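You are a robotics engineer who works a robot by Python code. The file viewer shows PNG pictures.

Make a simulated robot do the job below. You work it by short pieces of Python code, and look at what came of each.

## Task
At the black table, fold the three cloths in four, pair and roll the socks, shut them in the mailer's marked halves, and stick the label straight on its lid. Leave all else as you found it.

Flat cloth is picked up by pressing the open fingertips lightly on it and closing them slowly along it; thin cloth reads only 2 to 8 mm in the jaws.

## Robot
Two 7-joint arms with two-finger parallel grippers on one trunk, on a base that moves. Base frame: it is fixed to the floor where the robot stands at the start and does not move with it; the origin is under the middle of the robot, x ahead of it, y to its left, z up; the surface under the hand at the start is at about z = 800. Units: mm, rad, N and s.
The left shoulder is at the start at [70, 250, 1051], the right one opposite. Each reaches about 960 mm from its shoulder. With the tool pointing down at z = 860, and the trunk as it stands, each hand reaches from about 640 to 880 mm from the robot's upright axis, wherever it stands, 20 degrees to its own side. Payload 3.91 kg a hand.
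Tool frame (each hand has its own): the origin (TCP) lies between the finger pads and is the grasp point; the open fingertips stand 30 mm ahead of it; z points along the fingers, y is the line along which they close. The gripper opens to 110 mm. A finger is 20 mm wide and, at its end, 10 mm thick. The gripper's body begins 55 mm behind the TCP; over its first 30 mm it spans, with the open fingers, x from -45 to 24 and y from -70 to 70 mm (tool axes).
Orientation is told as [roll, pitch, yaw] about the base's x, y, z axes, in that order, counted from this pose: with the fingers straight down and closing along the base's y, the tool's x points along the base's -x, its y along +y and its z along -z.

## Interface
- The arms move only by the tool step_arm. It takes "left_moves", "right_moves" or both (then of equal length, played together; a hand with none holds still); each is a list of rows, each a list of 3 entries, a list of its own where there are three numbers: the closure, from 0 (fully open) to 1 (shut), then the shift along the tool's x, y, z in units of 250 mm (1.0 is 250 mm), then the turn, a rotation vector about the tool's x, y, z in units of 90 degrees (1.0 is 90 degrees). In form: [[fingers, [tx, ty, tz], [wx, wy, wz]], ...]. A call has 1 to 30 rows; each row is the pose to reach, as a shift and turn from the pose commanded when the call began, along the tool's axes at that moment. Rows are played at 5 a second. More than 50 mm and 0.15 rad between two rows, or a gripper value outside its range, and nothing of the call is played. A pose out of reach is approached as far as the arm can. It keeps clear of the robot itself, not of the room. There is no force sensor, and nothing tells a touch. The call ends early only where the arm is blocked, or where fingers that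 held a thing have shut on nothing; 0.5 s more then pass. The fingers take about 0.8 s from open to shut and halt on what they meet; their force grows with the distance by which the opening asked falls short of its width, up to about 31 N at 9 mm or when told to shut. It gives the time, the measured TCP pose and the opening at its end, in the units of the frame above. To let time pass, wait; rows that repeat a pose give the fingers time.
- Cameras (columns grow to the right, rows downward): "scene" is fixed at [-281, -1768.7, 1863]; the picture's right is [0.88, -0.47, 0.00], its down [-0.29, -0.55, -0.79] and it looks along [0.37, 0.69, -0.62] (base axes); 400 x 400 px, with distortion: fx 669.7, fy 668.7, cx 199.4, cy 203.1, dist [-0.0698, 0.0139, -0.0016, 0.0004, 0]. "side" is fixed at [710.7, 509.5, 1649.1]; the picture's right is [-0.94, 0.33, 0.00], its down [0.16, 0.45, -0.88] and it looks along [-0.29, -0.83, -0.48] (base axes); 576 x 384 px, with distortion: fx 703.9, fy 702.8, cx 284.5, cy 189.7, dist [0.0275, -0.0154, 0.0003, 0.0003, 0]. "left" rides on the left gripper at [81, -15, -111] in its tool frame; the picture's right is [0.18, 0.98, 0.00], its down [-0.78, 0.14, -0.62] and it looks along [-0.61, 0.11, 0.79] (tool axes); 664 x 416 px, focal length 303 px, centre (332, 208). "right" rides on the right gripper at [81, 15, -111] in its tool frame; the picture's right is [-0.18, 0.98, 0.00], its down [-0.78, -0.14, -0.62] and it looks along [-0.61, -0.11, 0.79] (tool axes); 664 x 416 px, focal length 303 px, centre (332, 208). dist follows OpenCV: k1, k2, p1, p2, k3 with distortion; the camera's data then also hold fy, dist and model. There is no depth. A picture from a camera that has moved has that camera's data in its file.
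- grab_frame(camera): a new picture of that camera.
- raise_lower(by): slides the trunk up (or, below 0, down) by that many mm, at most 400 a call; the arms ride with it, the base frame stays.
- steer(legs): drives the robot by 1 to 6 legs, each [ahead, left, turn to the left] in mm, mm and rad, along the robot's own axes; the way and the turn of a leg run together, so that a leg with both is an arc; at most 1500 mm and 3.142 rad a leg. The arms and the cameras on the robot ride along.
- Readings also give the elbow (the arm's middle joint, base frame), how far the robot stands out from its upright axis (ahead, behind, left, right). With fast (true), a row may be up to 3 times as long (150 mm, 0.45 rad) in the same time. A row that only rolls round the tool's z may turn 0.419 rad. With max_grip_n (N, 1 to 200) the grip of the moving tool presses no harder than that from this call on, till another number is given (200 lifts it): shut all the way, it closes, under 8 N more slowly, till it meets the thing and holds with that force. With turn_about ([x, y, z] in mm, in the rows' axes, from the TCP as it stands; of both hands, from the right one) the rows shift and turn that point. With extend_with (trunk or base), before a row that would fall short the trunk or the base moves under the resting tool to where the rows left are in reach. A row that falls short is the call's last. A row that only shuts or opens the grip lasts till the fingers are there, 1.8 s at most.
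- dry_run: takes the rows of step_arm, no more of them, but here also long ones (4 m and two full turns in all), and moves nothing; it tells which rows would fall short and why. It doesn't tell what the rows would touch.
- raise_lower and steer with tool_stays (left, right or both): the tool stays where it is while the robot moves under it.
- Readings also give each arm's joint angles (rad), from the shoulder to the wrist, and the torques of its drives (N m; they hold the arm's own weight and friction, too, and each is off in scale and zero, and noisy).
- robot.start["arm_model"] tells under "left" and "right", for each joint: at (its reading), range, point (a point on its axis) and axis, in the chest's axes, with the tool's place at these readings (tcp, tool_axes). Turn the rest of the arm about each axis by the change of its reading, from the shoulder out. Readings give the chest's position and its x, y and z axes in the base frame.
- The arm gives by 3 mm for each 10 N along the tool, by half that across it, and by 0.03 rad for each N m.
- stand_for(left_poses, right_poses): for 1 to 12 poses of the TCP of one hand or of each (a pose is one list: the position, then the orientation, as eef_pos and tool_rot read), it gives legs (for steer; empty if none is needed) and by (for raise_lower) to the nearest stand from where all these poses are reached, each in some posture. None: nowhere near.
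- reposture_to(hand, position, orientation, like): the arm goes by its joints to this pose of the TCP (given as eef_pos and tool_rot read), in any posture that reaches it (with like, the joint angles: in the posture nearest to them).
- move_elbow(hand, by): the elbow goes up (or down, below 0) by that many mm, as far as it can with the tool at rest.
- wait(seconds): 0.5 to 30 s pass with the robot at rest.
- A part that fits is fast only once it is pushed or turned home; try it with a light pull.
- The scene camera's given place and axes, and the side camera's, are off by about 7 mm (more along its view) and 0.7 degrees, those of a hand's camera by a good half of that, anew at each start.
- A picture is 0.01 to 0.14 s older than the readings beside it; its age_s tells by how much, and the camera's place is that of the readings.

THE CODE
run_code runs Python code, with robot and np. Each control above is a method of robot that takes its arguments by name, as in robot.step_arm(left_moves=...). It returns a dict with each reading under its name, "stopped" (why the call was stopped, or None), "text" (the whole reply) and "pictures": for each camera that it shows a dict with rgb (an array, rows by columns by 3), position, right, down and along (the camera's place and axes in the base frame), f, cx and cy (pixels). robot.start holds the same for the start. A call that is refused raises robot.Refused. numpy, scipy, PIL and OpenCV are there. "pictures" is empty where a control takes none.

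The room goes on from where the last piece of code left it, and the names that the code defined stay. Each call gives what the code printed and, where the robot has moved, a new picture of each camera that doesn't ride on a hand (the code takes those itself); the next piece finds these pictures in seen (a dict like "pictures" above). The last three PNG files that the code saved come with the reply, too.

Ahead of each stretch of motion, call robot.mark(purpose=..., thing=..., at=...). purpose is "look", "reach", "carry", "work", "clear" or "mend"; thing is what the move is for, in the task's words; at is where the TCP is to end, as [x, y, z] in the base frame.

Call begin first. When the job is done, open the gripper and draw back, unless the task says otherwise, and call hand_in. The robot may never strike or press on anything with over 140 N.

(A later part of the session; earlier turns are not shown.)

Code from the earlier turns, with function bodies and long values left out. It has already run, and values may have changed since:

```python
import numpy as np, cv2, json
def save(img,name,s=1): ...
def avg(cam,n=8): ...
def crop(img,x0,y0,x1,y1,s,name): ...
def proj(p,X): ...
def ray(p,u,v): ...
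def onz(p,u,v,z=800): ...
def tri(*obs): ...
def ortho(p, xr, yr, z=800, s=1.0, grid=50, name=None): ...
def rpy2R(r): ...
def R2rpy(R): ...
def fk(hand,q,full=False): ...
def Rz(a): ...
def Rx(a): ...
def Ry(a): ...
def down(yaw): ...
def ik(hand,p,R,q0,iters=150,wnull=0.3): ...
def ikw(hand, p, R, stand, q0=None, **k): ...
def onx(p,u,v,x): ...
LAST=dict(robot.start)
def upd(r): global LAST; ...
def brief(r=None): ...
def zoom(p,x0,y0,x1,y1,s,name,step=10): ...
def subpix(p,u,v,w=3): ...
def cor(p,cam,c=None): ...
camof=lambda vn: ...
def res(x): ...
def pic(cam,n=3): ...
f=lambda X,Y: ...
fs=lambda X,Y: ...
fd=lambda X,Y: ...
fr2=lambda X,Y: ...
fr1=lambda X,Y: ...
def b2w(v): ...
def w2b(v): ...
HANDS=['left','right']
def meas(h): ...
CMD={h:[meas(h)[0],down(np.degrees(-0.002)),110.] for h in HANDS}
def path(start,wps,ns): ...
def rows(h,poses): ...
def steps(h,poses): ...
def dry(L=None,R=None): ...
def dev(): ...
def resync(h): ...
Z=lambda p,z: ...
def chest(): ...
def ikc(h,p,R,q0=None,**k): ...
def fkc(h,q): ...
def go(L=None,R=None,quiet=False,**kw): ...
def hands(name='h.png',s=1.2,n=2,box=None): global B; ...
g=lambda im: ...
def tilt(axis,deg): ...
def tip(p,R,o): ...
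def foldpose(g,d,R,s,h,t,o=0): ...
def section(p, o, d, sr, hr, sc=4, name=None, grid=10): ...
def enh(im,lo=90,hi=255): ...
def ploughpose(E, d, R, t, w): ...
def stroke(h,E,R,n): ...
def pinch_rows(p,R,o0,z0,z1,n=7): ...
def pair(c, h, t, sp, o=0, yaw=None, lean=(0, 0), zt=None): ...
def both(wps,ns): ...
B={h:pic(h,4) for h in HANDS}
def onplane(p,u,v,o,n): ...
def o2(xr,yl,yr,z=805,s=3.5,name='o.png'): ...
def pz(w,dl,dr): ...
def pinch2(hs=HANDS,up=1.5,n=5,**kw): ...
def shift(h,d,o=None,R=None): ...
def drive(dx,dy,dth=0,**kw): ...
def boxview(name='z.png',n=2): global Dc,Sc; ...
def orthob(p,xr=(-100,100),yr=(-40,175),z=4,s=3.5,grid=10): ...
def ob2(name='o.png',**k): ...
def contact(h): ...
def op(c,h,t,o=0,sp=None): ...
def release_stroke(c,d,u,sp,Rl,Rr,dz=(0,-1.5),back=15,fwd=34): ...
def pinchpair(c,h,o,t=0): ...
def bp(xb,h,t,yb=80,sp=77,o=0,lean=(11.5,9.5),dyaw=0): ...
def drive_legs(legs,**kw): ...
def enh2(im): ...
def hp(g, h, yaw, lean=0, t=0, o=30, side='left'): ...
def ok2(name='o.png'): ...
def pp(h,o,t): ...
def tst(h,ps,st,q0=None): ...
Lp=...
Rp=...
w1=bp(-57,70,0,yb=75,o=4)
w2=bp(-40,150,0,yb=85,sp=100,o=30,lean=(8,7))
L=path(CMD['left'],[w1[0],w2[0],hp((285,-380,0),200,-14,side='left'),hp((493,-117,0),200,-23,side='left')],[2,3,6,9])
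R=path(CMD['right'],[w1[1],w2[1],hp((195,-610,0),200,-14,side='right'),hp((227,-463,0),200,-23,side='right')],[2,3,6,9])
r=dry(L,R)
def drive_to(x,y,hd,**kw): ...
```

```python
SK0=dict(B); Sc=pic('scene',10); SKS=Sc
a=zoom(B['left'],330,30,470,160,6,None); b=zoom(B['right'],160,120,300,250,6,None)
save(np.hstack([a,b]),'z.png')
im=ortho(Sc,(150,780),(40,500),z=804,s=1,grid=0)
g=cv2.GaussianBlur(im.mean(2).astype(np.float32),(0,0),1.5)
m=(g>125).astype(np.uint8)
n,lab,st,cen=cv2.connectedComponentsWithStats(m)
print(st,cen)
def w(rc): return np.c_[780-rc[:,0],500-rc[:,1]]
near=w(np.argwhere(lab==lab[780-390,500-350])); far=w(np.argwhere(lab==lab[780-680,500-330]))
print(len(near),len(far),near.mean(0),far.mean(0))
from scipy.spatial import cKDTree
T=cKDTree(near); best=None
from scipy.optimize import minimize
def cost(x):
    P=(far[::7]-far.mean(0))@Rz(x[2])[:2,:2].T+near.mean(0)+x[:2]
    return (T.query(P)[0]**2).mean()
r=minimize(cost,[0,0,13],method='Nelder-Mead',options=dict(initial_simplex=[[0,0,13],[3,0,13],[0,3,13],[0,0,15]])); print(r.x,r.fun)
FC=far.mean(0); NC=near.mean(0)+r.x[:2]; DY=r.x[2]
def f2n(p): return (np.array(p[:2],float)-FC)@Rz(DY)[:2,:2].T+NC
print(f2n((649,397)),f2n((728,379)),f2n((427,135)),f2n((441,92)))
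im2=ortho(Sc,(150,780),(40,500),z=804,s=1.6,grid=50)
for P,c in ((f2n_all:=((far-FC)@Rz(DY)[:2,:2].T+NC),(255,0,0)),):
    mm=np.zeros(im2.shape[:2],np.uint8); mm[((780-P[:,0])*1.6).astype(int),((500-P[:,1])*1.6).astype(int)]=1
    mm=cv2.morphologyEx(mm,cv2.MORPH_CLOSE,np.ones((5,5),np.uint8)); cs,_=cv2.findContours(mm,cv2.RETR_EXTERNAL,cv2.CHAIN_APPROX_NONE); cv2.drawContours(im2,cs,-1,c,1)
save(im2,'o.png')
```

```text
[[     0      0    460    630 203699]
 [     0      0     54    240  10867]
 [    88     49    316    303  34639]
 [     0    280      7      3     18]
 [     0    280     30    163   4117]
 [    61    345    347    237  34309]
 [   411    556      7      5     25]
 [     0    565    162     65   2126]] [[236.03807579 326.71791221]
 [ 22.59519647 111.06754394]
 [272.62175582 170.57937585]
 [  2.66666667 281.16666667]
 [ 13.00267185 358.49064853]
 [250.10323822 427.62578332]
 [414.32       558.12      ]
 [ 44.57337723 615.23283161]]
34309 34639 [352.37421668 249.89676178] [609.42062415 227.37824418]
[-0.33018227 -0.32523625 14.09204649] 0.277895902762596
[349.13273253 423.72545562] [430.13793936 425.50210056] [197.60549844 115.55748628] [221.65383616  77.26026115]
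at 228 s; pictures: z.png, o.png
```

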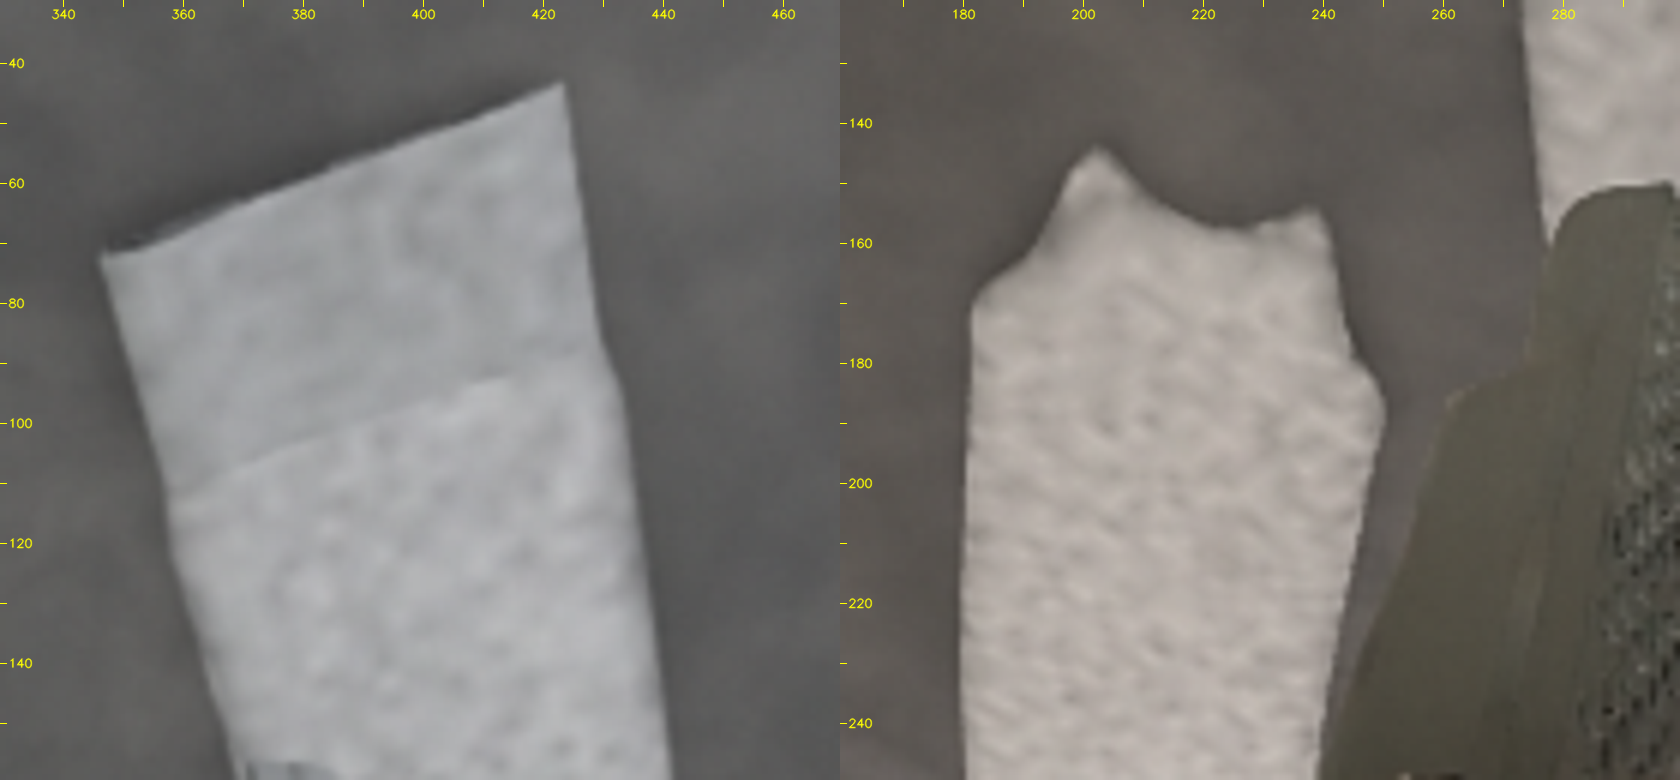

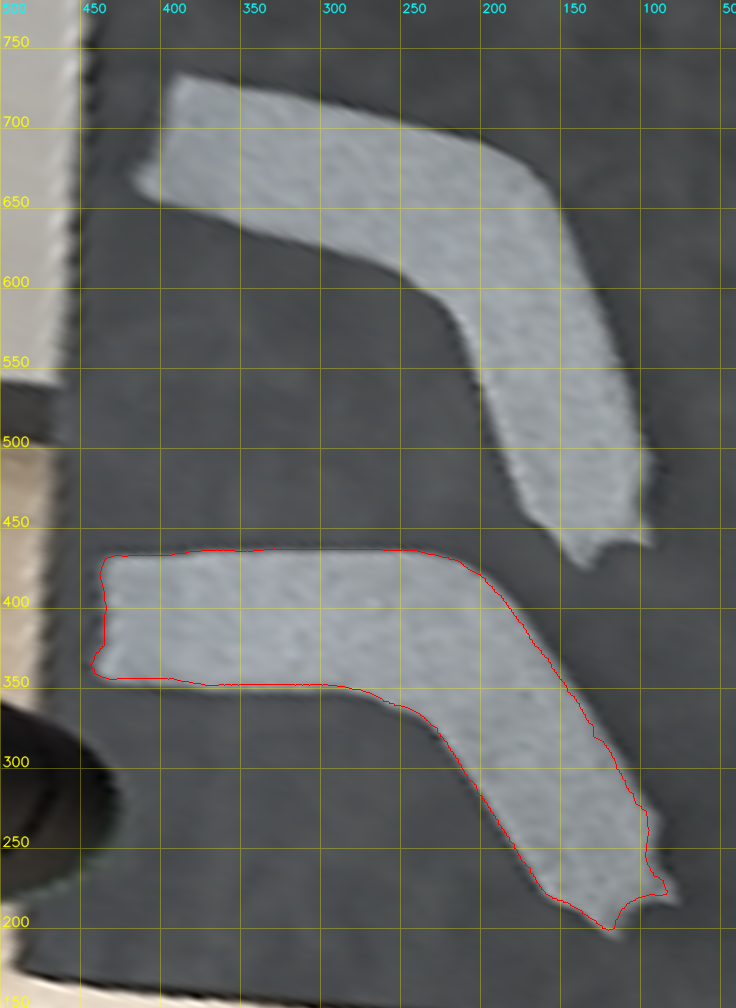

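```python
GL=np.array([659.3,382,0]); GR=np.array([453,143,0]); YL=-25; YR=-43
L=path(CMD['left'],[hp(GL,40,YL,t=3.5,o=36),hp(GL,6,YL,t=3.5,o=36),hp(GL,-2.5,YL,t=3.5,o=36)],[7,2,2])
R=path(CMD['right'],[hp(GR,40,YR,t=3.5,o=36,side='right'),hp(GR,6,YR,t=3.5,o=36,side='right'),hp(GR,-2.5,YR,t=3.5,o=36,side='right')],[7,2,2])
r=dry(L,R)
if 'every row' in r['text']:
    robot.mark(purpose='reach',thing='socks',at=[float(v) for v in L[-1][0]])
    go(L,R)
    print([contact(h) for h in HANDS])
    hands()
```

```text
L 11 (np.float64(27.2), np.float64(0.044))
R 11 (np.float64(50.6), np.float64(0.009))
every row is in reach
Traceback (most recent call last):
  File "code86", line 7, in <module>
    go(L,R)
    ~~^^^^^
  File "code15", line 5, in go
    r=upd(robot.step_arm(**kw))
          ~~~~~~~~~~~~~~^^^^^^
Refused: row 1 steps farther than a row can; nothing moved
at 228 s; pictures: scene, side
```

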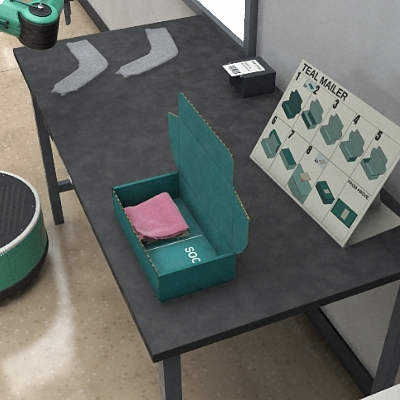

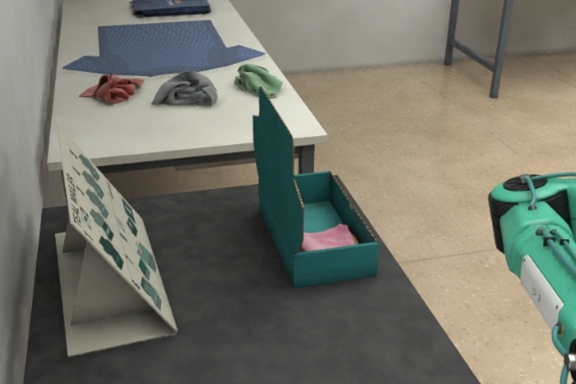

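```python
def ok(L=None,R=None):
    r=dry(L,R); good='every row' in r['text']
    for h,ps in (('left',L),('right',R)):
        if ps:
            s=steps(h,ps); good=good and s[0]<=49.5 and s[1]<=0.149
    if not good: print('NOT OK')
    return good
def mk(purpose,thing,ps): robot.mark(purpose=purpose,thing=thing,at=[round(float(v),1) for v in ps[-1][0]])
L=path(CMD['left'],[hp(GL,40,YL,t=3.5,o=36),hp(GL,6,YL,t=3.5,o=36),hp(GL,-2.5,YL,t=3.5,o=36)],[8,2,2])
R=path(CMD['right'],[hp(GR,40,YR,t=3.5,o=36,side='right'),hp(GR,6,YR,t=3.5,o=36,side='right'),hp(GR,-2.5,YR,t=3.5,o=36,side='right')],[8,2,2])
if ok(L,R):
    mk('reach','socks',L); go(L,R)
    print([contact(h) for h in HANDS])
    hands()
```

```text
L 12 (np.float64(22.5), np.float64(0.039))
R 12 (np.float64(44.1), np.float64(0.008))
every row is in reach
t 230.3 stopped None
  left [657.8 383.3 835.4] [ 3.400e+00 -1.000e-01 -1.152e+02] open 35.9 q [ 1.42  0.45 -2.09  0.85  1.85 -0.99 -1.29] elb [ 386.  585. 1208.]
  right [451.7 144.9 834.5] [-3.6  0.  47.1] open 35.9 q [ 1.1   0.13 -1.48  1.14  1.07 -1.4  -0.13] elb [ 145.  -61. 1095.]
  base [-161.6, 346.7, -0.348] chest [-155.2, 349.0, 1272.7]
  dev left [0.2 0.5 3. ] [-0.001  0.003 -0.004] tq [34.92, 3.14, 8.14, -3.89, 0.0, 0.42, 0.05]
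  dev right [0.  0.7 2.1] [-0.001 -0.001  0.002] tq [22.32, -2.65, 6.93, 2.35, -0.05, -0.16, 0.09]
[np.float64(2.9559560473439888), np.float64(2.0559560473440115)]
at 230 s; pictures: scene, side, h.png
```

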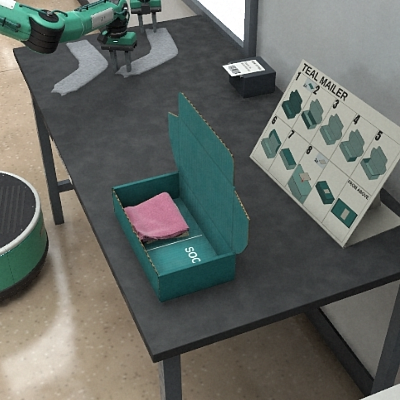

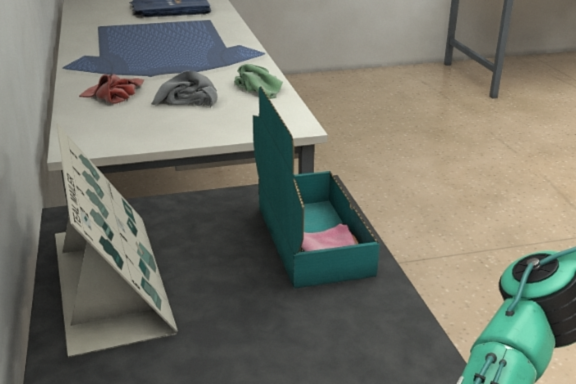

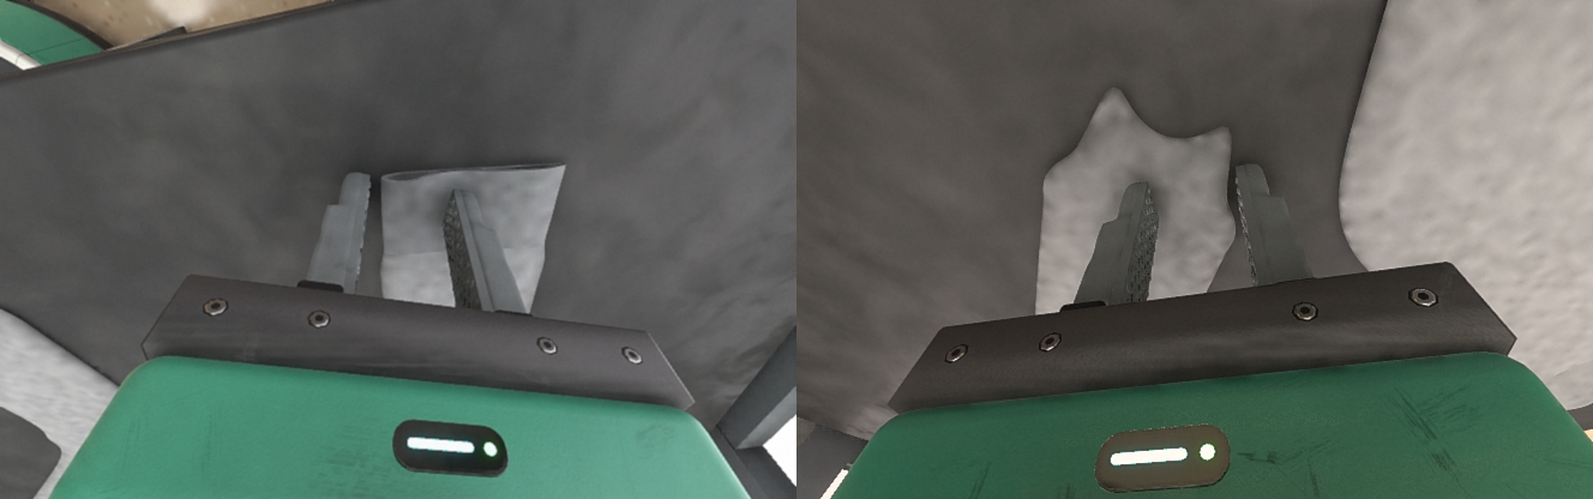

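```python
robot.mark(purpose='reach',thing='socks',at=[float(v) for v in CMD['left'][0]])
pinch2(up=0.5,n=6)
hands()
```

```text
t 233.5 stopped None
  left [658.4 382.8 836.1] [   3.4   -0.2 -114.8] open 2.7 q [ 1.43  0.45 -2.11  0.86  1.88 -0.98 -1.29] elb [ 387.  584. 1211.]
  right [451.9 144.5 835. ] [-3.6  0.2 46.8] open 3.2 q [ 1.11  0.13 -1.48  1.14  1.07 -1.4  -0.13] elb [ 146.  -61. 1095.]
  base [-161.6, 346.6, -0.348] chest [-154.7, 348.9, 1271.9]
  dev left [0.8 0.  2.6] [-0.002  0.003  0.003] tq [35.26, 4.82, 7.15, -3.53, -0.04, 0.13, 0.14]
  dev right [0.2 0.3 1.5] [-0.004  0.001 -0.003] tq [23.54, -1.88, 7.57, 3.2, 0.14, -0.21, 0.16]
at 234 s; pictures: scene, side, h.png
```

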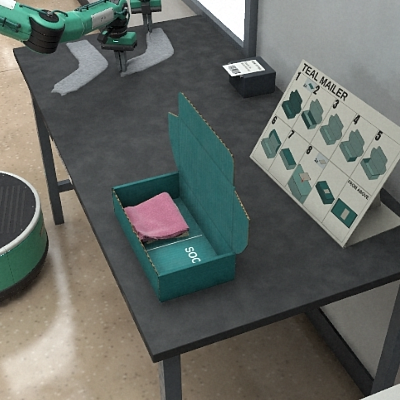

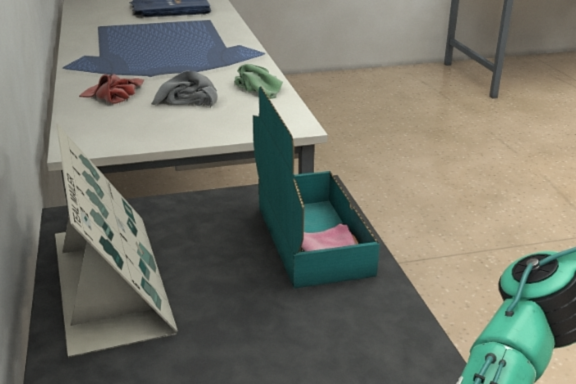

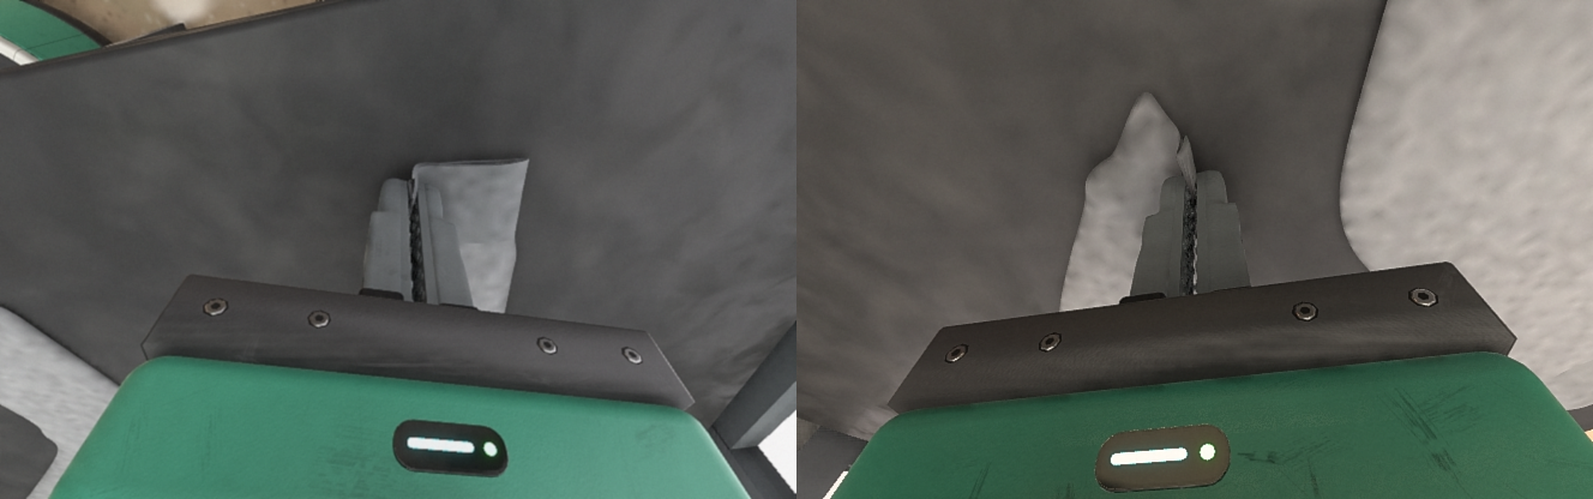

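```python
def e(yaw): return Rz(yaw)@[1.,0,0]
FL=np.r_[f2n(GL+17*e(YL)),0]; FR=np.r_[f2n(GR+17*e(YR)),0]
ch=(FL-FR)/np.linalg.norm(FL-FR); NN=np.array([ch[1],-ch[0],0]); HEEL=np.r_[f2n((668,165)),0]
DH=(HEEL-FL)@NN; print(FL,FR,NN,HEEL,DH,np.linalg.norm(FL-FR),np.linalg.norm(GL-GR))
def sk(s,h,t=0,o=0,dl=(0,0,0),dr=(0,0,0),dy=(0,0)):
    return (hp(FL+NN*s+dl,h,YL+DY+dy[0],t=t,o=o),hp(FR+NN*s+dr,h,YR+DY+dy[1],t=t,o=o,side='right'))
w0=(hp(GL+[2,-4,0],55,YL,t=2,o=0),hp(GR+[4,0,0],55,YR,t=2,o=0,side='right'))
w2=sk(DH,165,dy=(-8,0))
w1=(hp((GL+FL+NN*DH)/2+[20,0,0],140,YL+2,o=0),hp((GR+FR+NN*DH)/2+[15,10,0],140,YR+6,o=0,side='right'))
L,R=both([w0,w1,w2],[3,4,6])
if ok(L,R):
    mk('carry','socks',L); go(L,R)
    hands(); Sc=pic('scene',4); zoom(Sc,20,0,200,110,8,'z.png')
```

```text
[379.46781988 408.46777637   0.        ] [235.75696317 121.42935625   0.        ] [ 0.89418825 -0.44769115  0.        ] [424.04839056 203.33343176   0.        ] 131.70025316706915 321.00446252113005 315.7224889044174
L 13 (np.float64(30.6), np.float64(0.012))
R 13 (np.float64(28.7), np.float64(0.028))
every row is in reach
t 237.1 stopped None
  left [ 496.9  350.1 1000.7] [   0.     0.2 -109.1] open 2.7 q [ 1.81  0.66 -2.13  1.67  1.73 -1.15 -0.63] elb [ 371.  669. 1341.]
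  right [ 353.7   62.4 1000. ] [ 0.  -0.1 61.3] open 3.2 q [ 1.26  0.51 -1.37  1.71  1.3  -1.65 -0.25] elb [  82. -193. 1167.]
  base [-161.6, 346.6, -0.348] chest [-154.4, 348.5, 1272.6]
  dev left [-0.3  0.6  0.7] [ 0.004 -0.001 -0.003] tq [33.22, 0.32, 12.36, -2.99, 0.1, 0.07, 0.06]
  dev right [ 0.2 -0.1  0. ] [ 0.002 -0.001  0.004] tq [23.62, 0.61, 9.58, 1.74, -0.14, 0.01, 0.1]
at 238 s; pictures: scene, side, h.png, z.png
```

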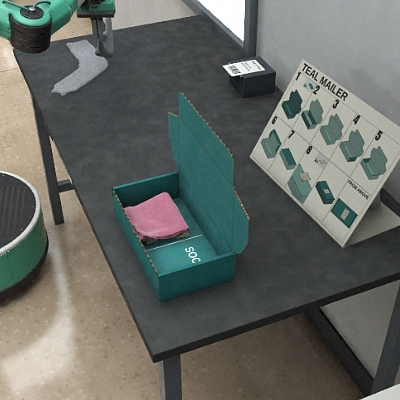

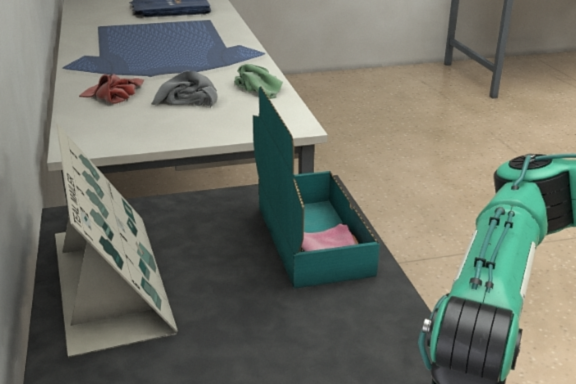

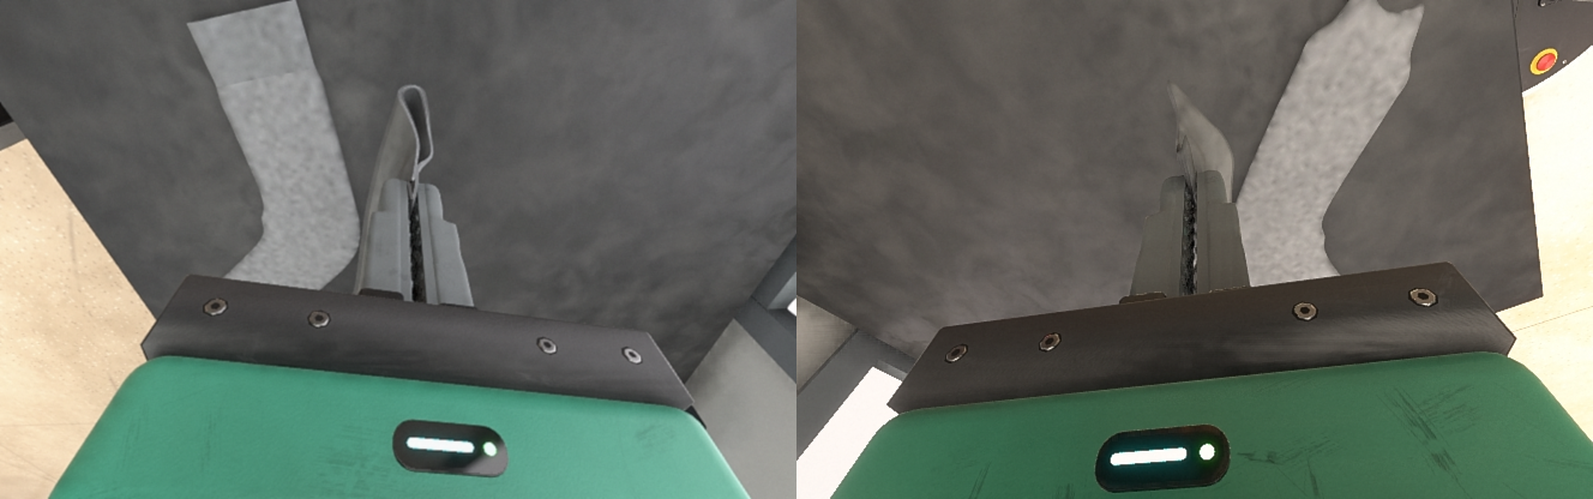

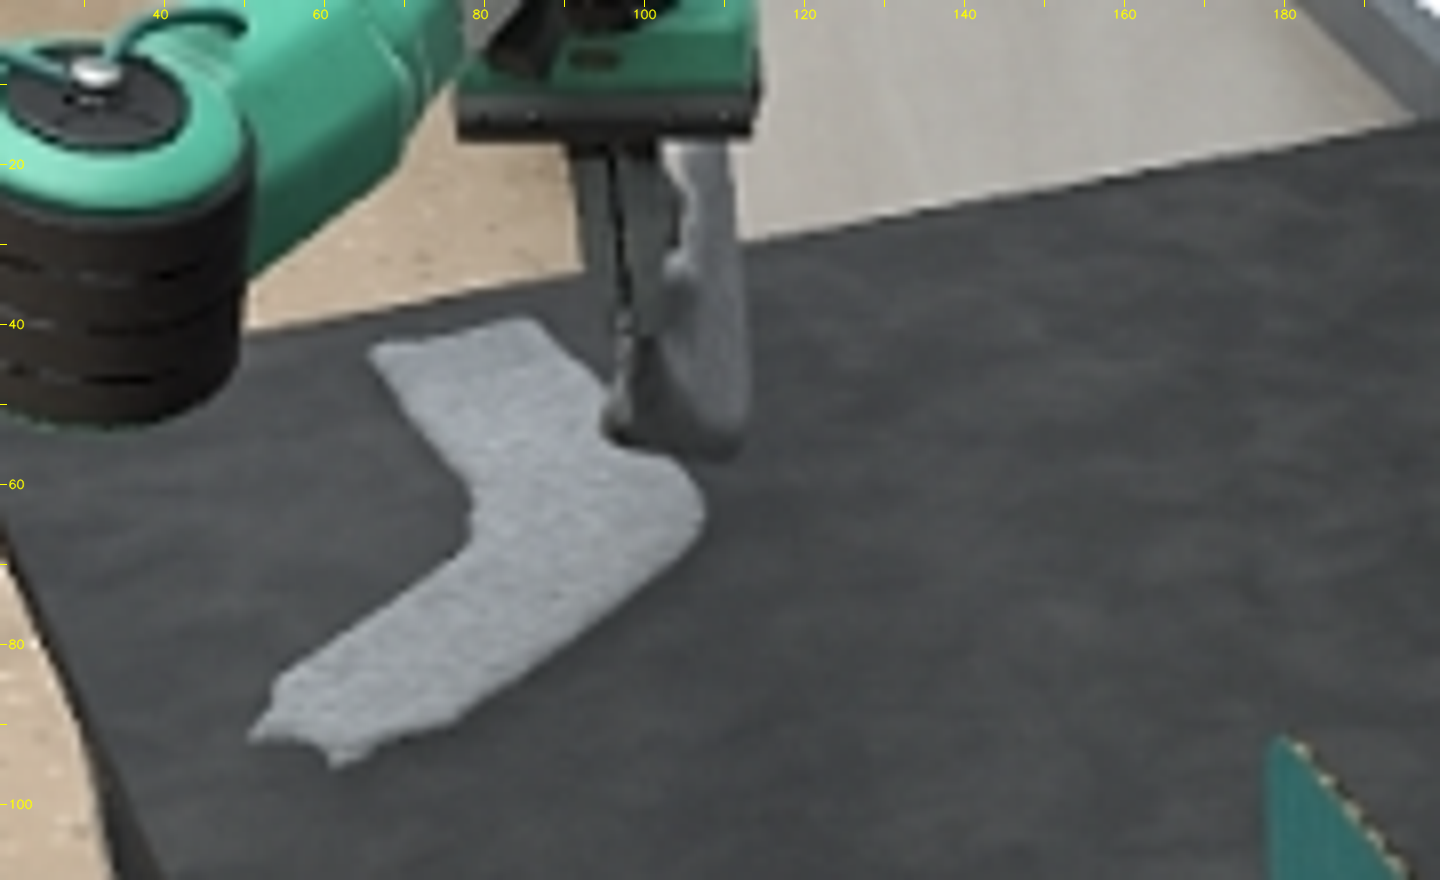

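```python
L,R=both([sk(DH-6,133,dy=(-8,0)),sk(DH-38,108,t=-4,dy=(-7,0)),sk(DH-72,79,t=-6,dy=(-5,0)),sk(DH-103,46,t=-6,dy=(-3,0))],[2,3,3,3])
if ok(L,R):
    mk('carry','socks',L); go(L,R)
    hands(); Sc=pic('scene',4); zoom(Sc,20,0,200,110,8,'z.png')
```

```text
L 11 (np.float64(18.1), np.float64(0.024))
R 11 (np.float64(18.1), np.float64(0.023))
every row is in reach
t 240.7 stopped None
  left [407.  396.7 882.2] [  -5.8    0.2 -103.8] open 2.7 q [ 1.61  0.75 -2.17  1.83  1.54 -1.05 -0.41] elb [ 367.  700. 1273.]
  right [263.7 108.  880.5] [ 5.7  0.2 60.9] open 3.2 q [ 1.05  0.53 -1.47  1.84  1.19 -1.54 -0.12] elb [  46. -189. 1097.]
  base [-161.6, 346.6, -0.348] chest [-154.9, 349.0, 1272.3]
  dev left [-1.2  1.8  1.4] [ 0.002 -0.004  0.002] tq [29.31, 2.16, 11.29, -1.12, 0.19, -0.01, 0.08]
  dev right [-0.5  0.9 -0.3] [-0.006 -0.003 -0.003] tq [20.39, 0.82, 8.28, 3.38, 0.1, -0.18, 0.09]
at 241 s; pictures: scene, side, h.png, z.png
```

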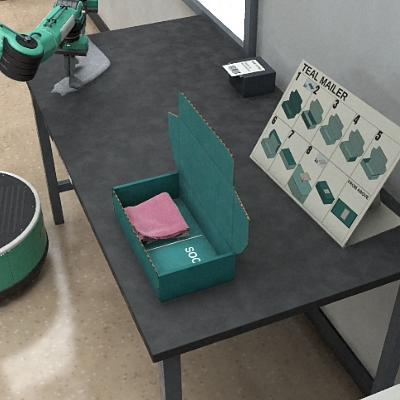

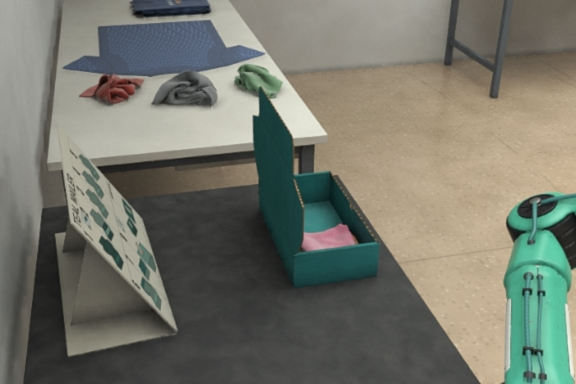

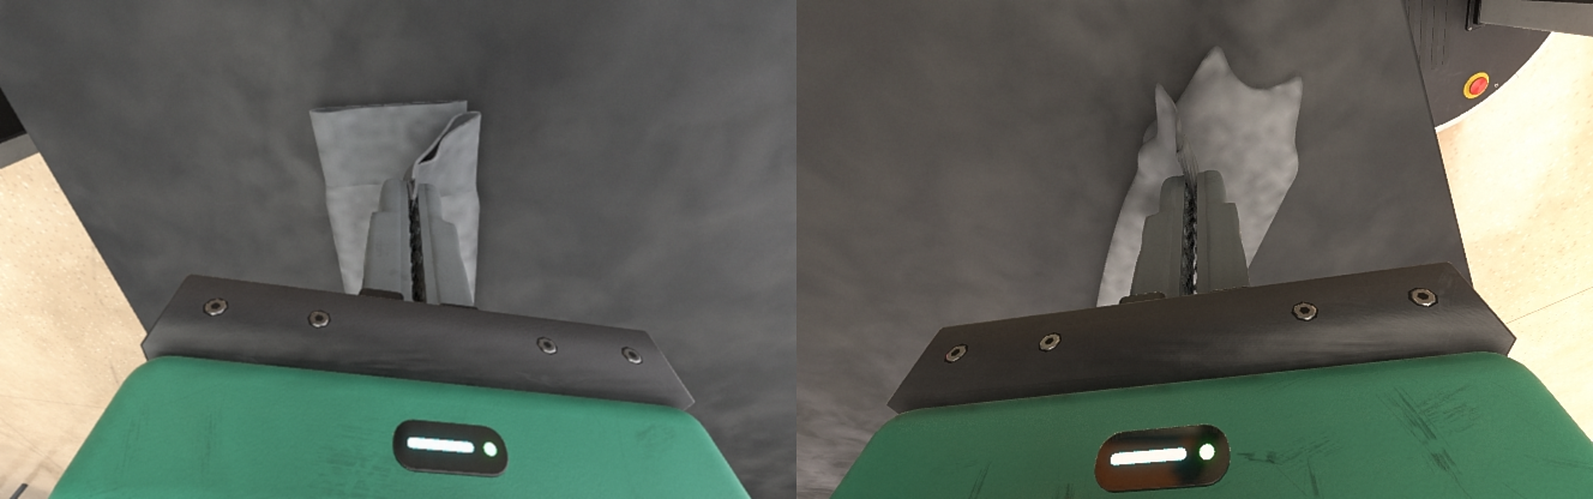

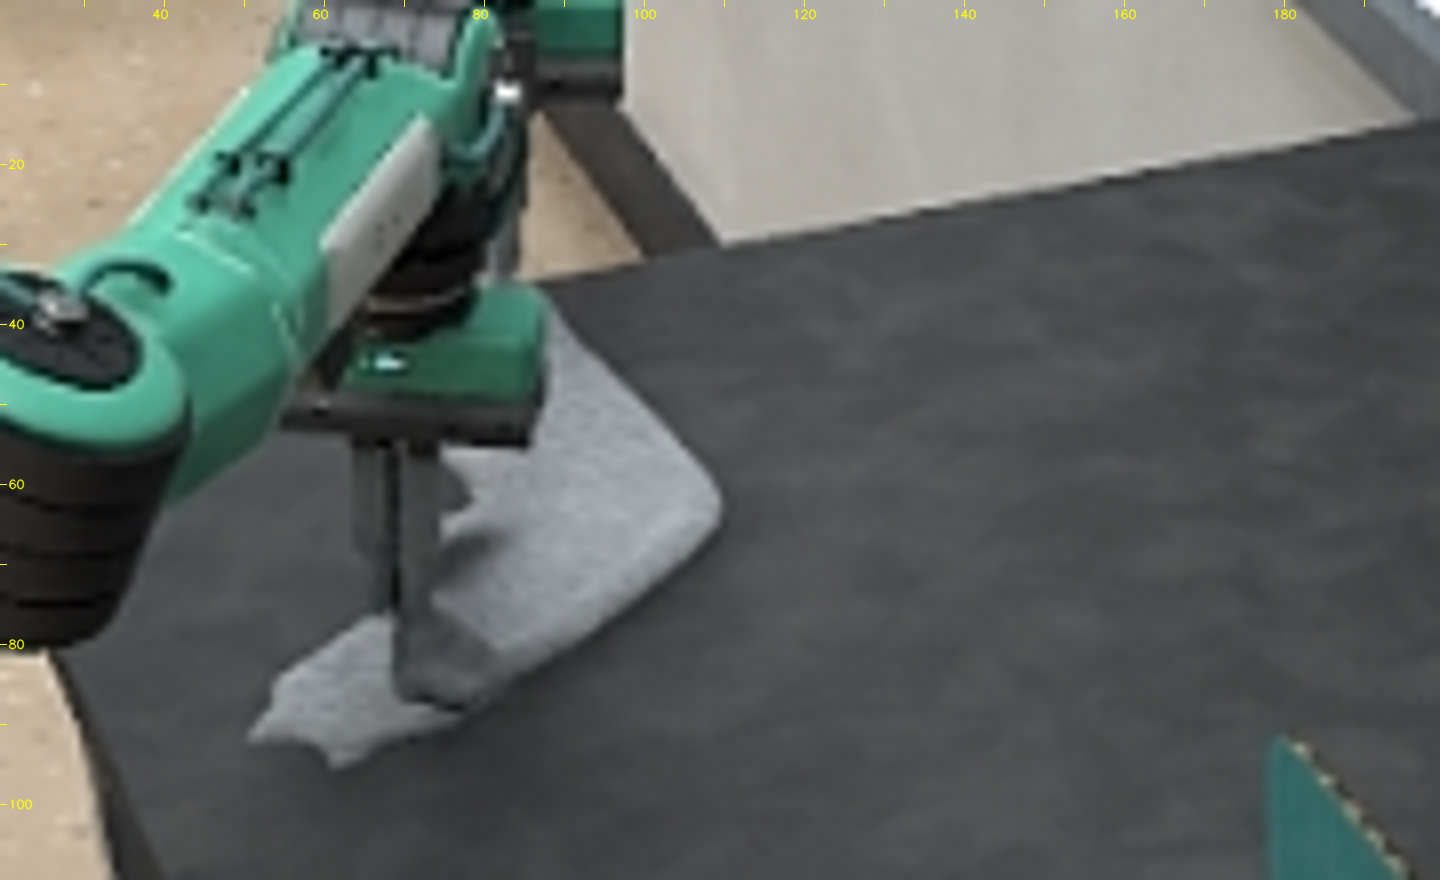

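```python
L,R=both([sk(8,28,t=10),sk(-4,16,t=26,dl=(0,2,0),dr=(-2,-2,0))],[3,3])
if ok(L,R):
    mk('carry','socks',L); go(L,R)
    hands(); Sc=pic('scene',4); zoom(Sc,20,0,200,110,8,'z.png')
```

```text
L 6 (np.float64(12.4), np.float64(0.095))
R 6 (np.float64(12.5), np.float64(0.093))
every row is in reach
t 242.7 stopped None
  left [362.  415.8 849.2] [ 2.590e+01 -1.000e-01 -1.008e+02] open 2.7 q [ 1.37  0.87 -2.14  2.15  0.51 -1.15  0.29] elb [ 341.  747. 1208.]
  right [218.5 127.6 847.6] [-26.    0.1  61.2] open 3.1 q [ 0.96  0.53 -1.71  2.11  0.44 -1.59  0.25] elb [  30. -181. 1067.]
  base [-161.6, 346.6, -0.348] chest [-155.4, 348.9, 1271.7]
  dev left [-1.   1.1  1.2] [-0.002  0.002  0.001] tq [24.83, 5.13, 9.76, 0.61, -0.28, 0.04, 0.08]
  dev right [-0.2  0.  -0.4] [-0.001  0.     0.002] tq [17.2, 0.58, 7.18, 5.15, -0.43, -0.12, 0.04]
at 243 s; pictures: scene, side, h.png, z.png
```

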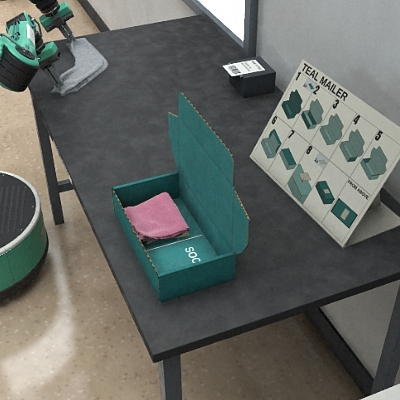

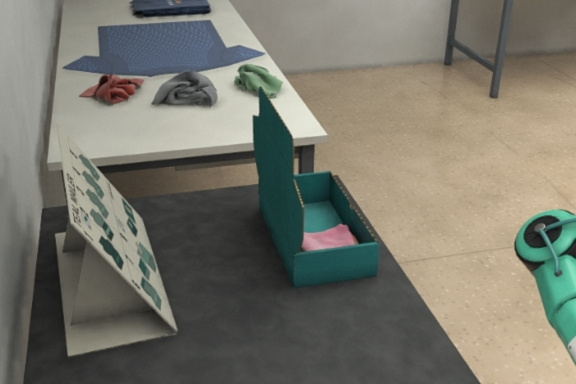

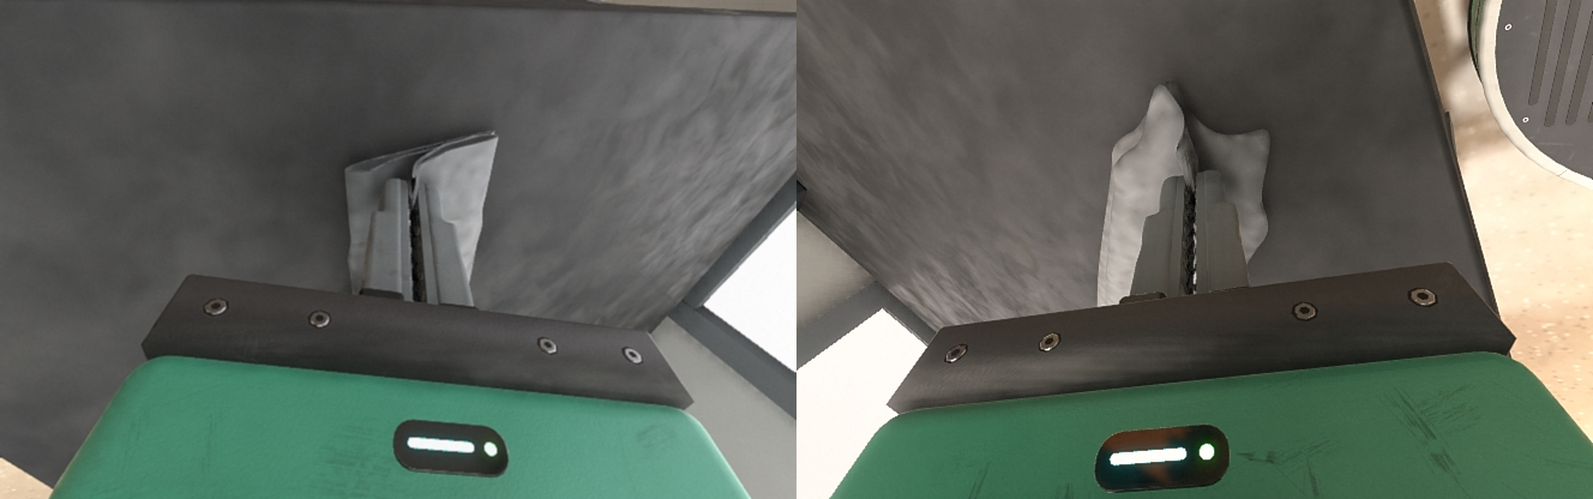

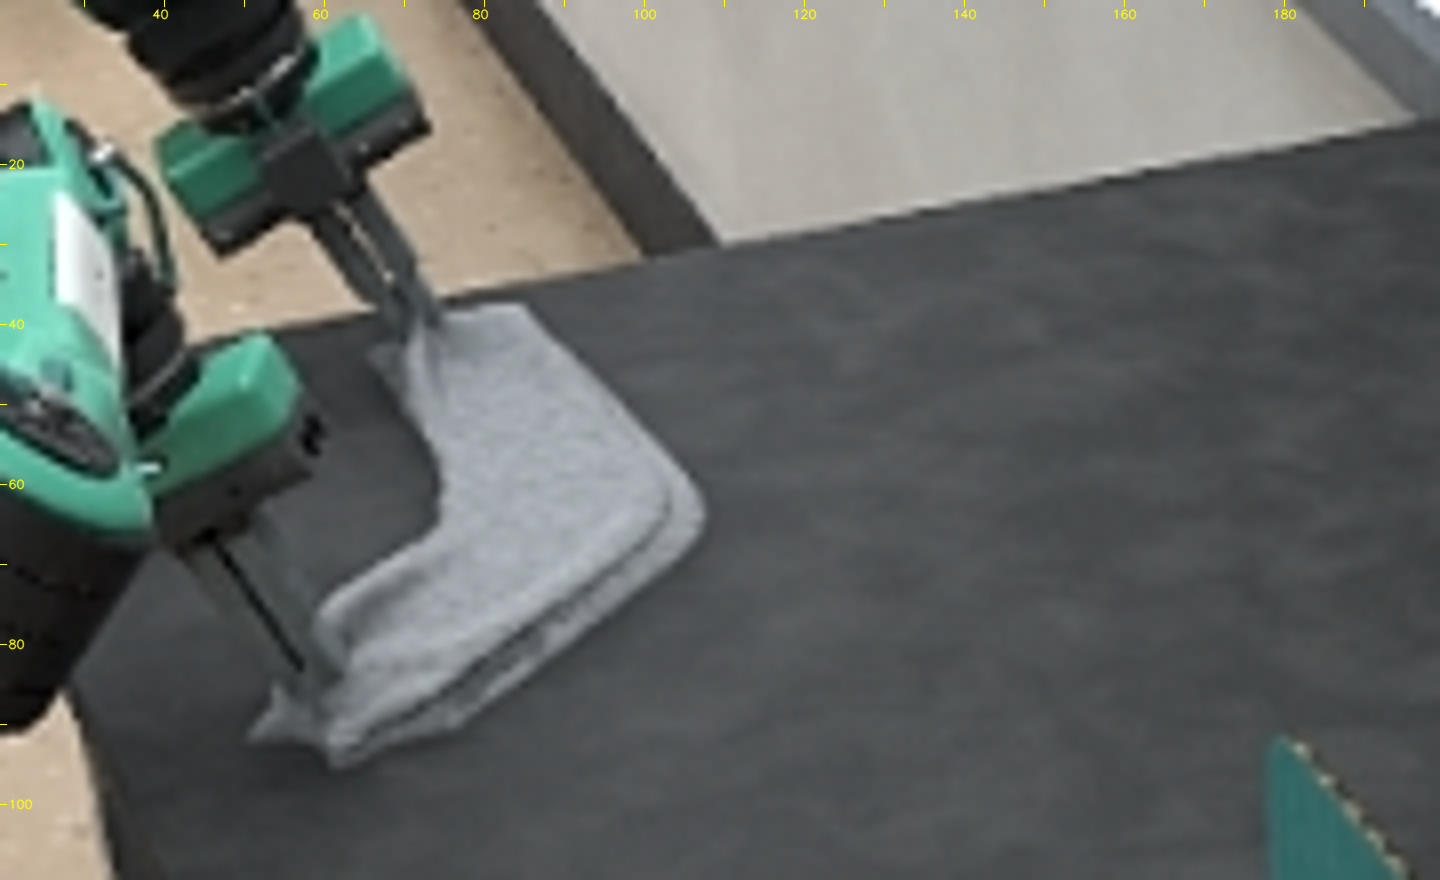

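```python
st=(-161.6,346.6,np.degrees(-0.348),1272)
ps=[];nm=[]
for g,yaw in (((228,110),35),((262,133),35),((310,165),40),((365,215),62),((385,280),85),((392,350),90),((392,400),90)):
    for t in (0,40,0,-25,-45,-20):
        ps.append(hp((*g,0),15,yaw,t=t,side='right')); nm.append((g,yaw,t))
for n_,x in zip(nm,tst('right',ps,st)):
    if n_[2] in (40,-45): print(n_,x)
```

```text
((228, 110), 35, 40) (np.float64(0.0), np.float64(0.4), 4, [0.48, 0.85, -1.18, 2.12, 0.58, -0.82, -1.3])
((228, 110), 35, -45) (np.float64(0.0), np.float64(0.23), 6, [1.31, 0.1, -2.04, 1.36, 1.69, -1.78, -1.21])
((262, 133), 35, 40) (np.float64(0.0), np.float64(0.47), 4, [0.53, 0.74, -1.2, 2.05, 0.58, -0.86, -1.3])
((262, 133), 35, -45) (np.float64(0.0), np.float64(0.19), 6, [1.29, 0.01, -2.01, 1.21, 1.69, -1.82, -1.27])
((310, 165), 40, 40) (np.float64(0.0), np.float64(0.6), 4, [0.64, 0.62, -1.25, 1.91, 0.7, -0.86, -1.41])
((310, 165), 40, -45) (np.float64(0.0), np.float64(0.13), 6, [1.25, -0.15, -1.98, 0.96, 1.61, -1.88, -1.44])
((365, 215), 62, 40) (np.float64(0.0), np.float64(0.87), 2, [0.87, 0.46, -1.39, 1.63, 1.21, -0.8, -1.97])
((365, 215), 62, -45) (np.float64(0.0), np.float64(0.05), 2, [1.16, -0.36, -1.9, 0.71, 1.24, -1.93, -1.84])
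((385, 280), 85, 40) (np.float64(0.0), np.float64(0.48), 7, [0.89, 0.24, -1.32, 1.36, 1.48, -1.02, -2.52])
((385, 280), 85, -45) (np.float64(63.0), np.float64(0.0), 2, [1.07, -0.4, -1.8, 0.7, 0.86, -1.91, -2.14])
((392, 350), 90, 40) (np.float64(0.0), np.float64(0.44), 7, [0.92, 0.08, -1.36, 1.24, 1.48, -1.03, -2.56])
((392, 350), 90, -45) (np.float64(227.2), np.float64(0.0), 2, [0.98, -0.4, -1.71, 0.55, 0.66, -1.92, -2.24])
((392, 400), 90, 40) (np.float64(0.0), np.float64(0.39), 2, [0.93, -0.01, -1.4, 1.18, 1.46, -1.0, -2.51])
((392, 400), 90, -45) (np.float64(345.1), np.float64(0.0), 2, [0.94, -0.4, -1.68, 0.44, 0.6, -1.93, -2.24])
at 243 s; pictures: none, as the robot has not moved
```

```python
for side in ('left',):
    ps=[];nm=[]
    for g,yaw in (((392,400),90),((392,350),90),((385,280),85),((365,215),62),((310,165),40),((262,133),35),((228,110),35)):
        for t in (0,20,40,0,-25,-45,-20):
            ps.append(hp((*g,0),15,yaw,t=t,side=side)); nm.append((g,yaw,t))
    for n_,x in zip(nm,tst('left',ps,st)):
        if n_[2] in (40,-45): print(n_,x)
```

```text
((392, 400), 90, 40) (np.float64(0.0), np.float64(0.28), 6, [1.35, 0.42, -2.03, 1.56, 1.36, -1.73, 1.59])
((392, 400), 90, -45) (np.float64(0.0), np.float64(0.68), 4, [0.24, 0.99, -0.69, 1.84, 1.52, -0.81, 0.66])
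((392, 350), 90, 40) (np.float64(0.0), np.float64(0.27), 6, [1.35, 0.3, -2.02, 1.45, 1.41, -1.74, 1.58])
((392, 350), 90, -45) (np.float64(0.0), np.float64(0.69), 4, [0.37, 0.91, -0.81, 1.83, 1.41, -0.8, 0.79])
((385, 280), 85, 40) (np.float64(0.0), np.float64(0.25), 6, [1.34, 0.14, -2.02, 1.31, 1.42, -1.76, 1.53])
((385, 280), 85, -45) (np.float64(0.0), np.float64(0.75), 4, [0.48, 0.77, -0.9, 1.77, 1.35, -0.87, 0.82])
((365, 215), 62, 40) (np.float64(0.0), np.float64(0.25), 6, [1.32, 0.01, -2.02, 1.34, 1.22, -1.76, 1.32])
((365, 215), 62, -45) (np.float64(0.0), np.float64(0.9), 6, [0.65, 0.58, -1.0, 1.56, 1.54, -1.11, 0.44])
((310, 165), 40, 40) (np.float64(0.0), np.float64(0.24), 6, [1.29, -0.08, -2.03, 1.46, 1.04, -1.77, 1.18])
((310, 165), 40, -45) (np.float64(0.0), np.float64(0.75), 6, [0.79, 0.43, -1.18, 1.44, 1.65, -1.26, 0.21])
((262, 133), 35, 40) (np.float64(0.0), np.float64(0.21), 6, [1.25, -0.18, -2.03, 1.46, 1.02, -1.8, 1.19])
((262, 133), 35, -45) (np.float64(0.0), np.float64(0.76), 6, [0.8, 0.36, -1.24, 1.46, 1.63, -1.25, 0.24])
((228, 110), 35, 40) (np.float64(0.0), np.float64(0.14), 2, [1.22, -0.26, -2.02, 1.41, 1.03, -1.84, 1.21])
((228, 110), 35, -45) (np.float64(0.0), np.float64(0.72), 2, [0.79, 0.31, -1.27, 1.49, 1.58, -1.21, 0.31])
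at 243 s; pictures: none, as the robot has not moved
```

```python
def back(h,d,o):
    p,Rm,_=CMD[h]; return (p-d*Rm[:,2],Rm,o)
pl,Rl,_=CMD['left']; pr,Rr,_=CMD['right']
L=path(CMD['left'],[(pl+[0,0,3],Rl,22),back('left',42,24),hp((370,390,0),150,35,t=0,o=40)],[2,2,9])
R=path(CMD['right'],[(pr+[0,0,3],Rr,22),back('right',42,24),hp((222,106,0),70,35,t=6,o=38,side='right')],[2,2,9])
if ok(L,R):
    mk('clear','socks',R); go(L,R)
    hands(); Sc=pic('scene',4); zoom(Sc,20,0,200,110,8,'z.png')
    save(np.hstack([ortho(B[h],(170,470),(50,460),z=812,s=2,grid=20) for h in HANDS]),'o.png')
```

```text
L 13 (np.float64(22.2), np.float64(0.102))
R 13 (np.float64(20.1), np.float64(0.129))
every row is in reach
t 246.7 stopped None
  left [369.2 390.6 985.4] [  0.    0.2 -55. ] open 39.8 q [ 1.57  0.89 -1.84  2.09  1.43 -1.34  0.61] elb [ 344.  751. 1265.]
  right [219.1 105.  904.8] [ -6.2   0.  125. ] open 38.1 q [ 1.28  0.65 -1.77  2.1   1.12 -1.29 -1.  ] elb [  38. -231. 1174.]
  base [-161.6, 346.6, -0.348] chest [-155.4, 348.7, 1270.8]
  dev left [-0.8  0.6  0.4] [ 0.003  0.002 -0.   ] tq [26.58, 2.17, 11.86, -1.61, -0.04, 0.23, 0.13]
  dev right [-0.3  0.8 -0. ] [ 0.002 -0.004  0.   ] tq [18.55, 0.54, 7.88, 3.07, -0.24, 0.01, 0.16]
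at 247 s; pictures: scene, side, h.png, z.png, o.png
```

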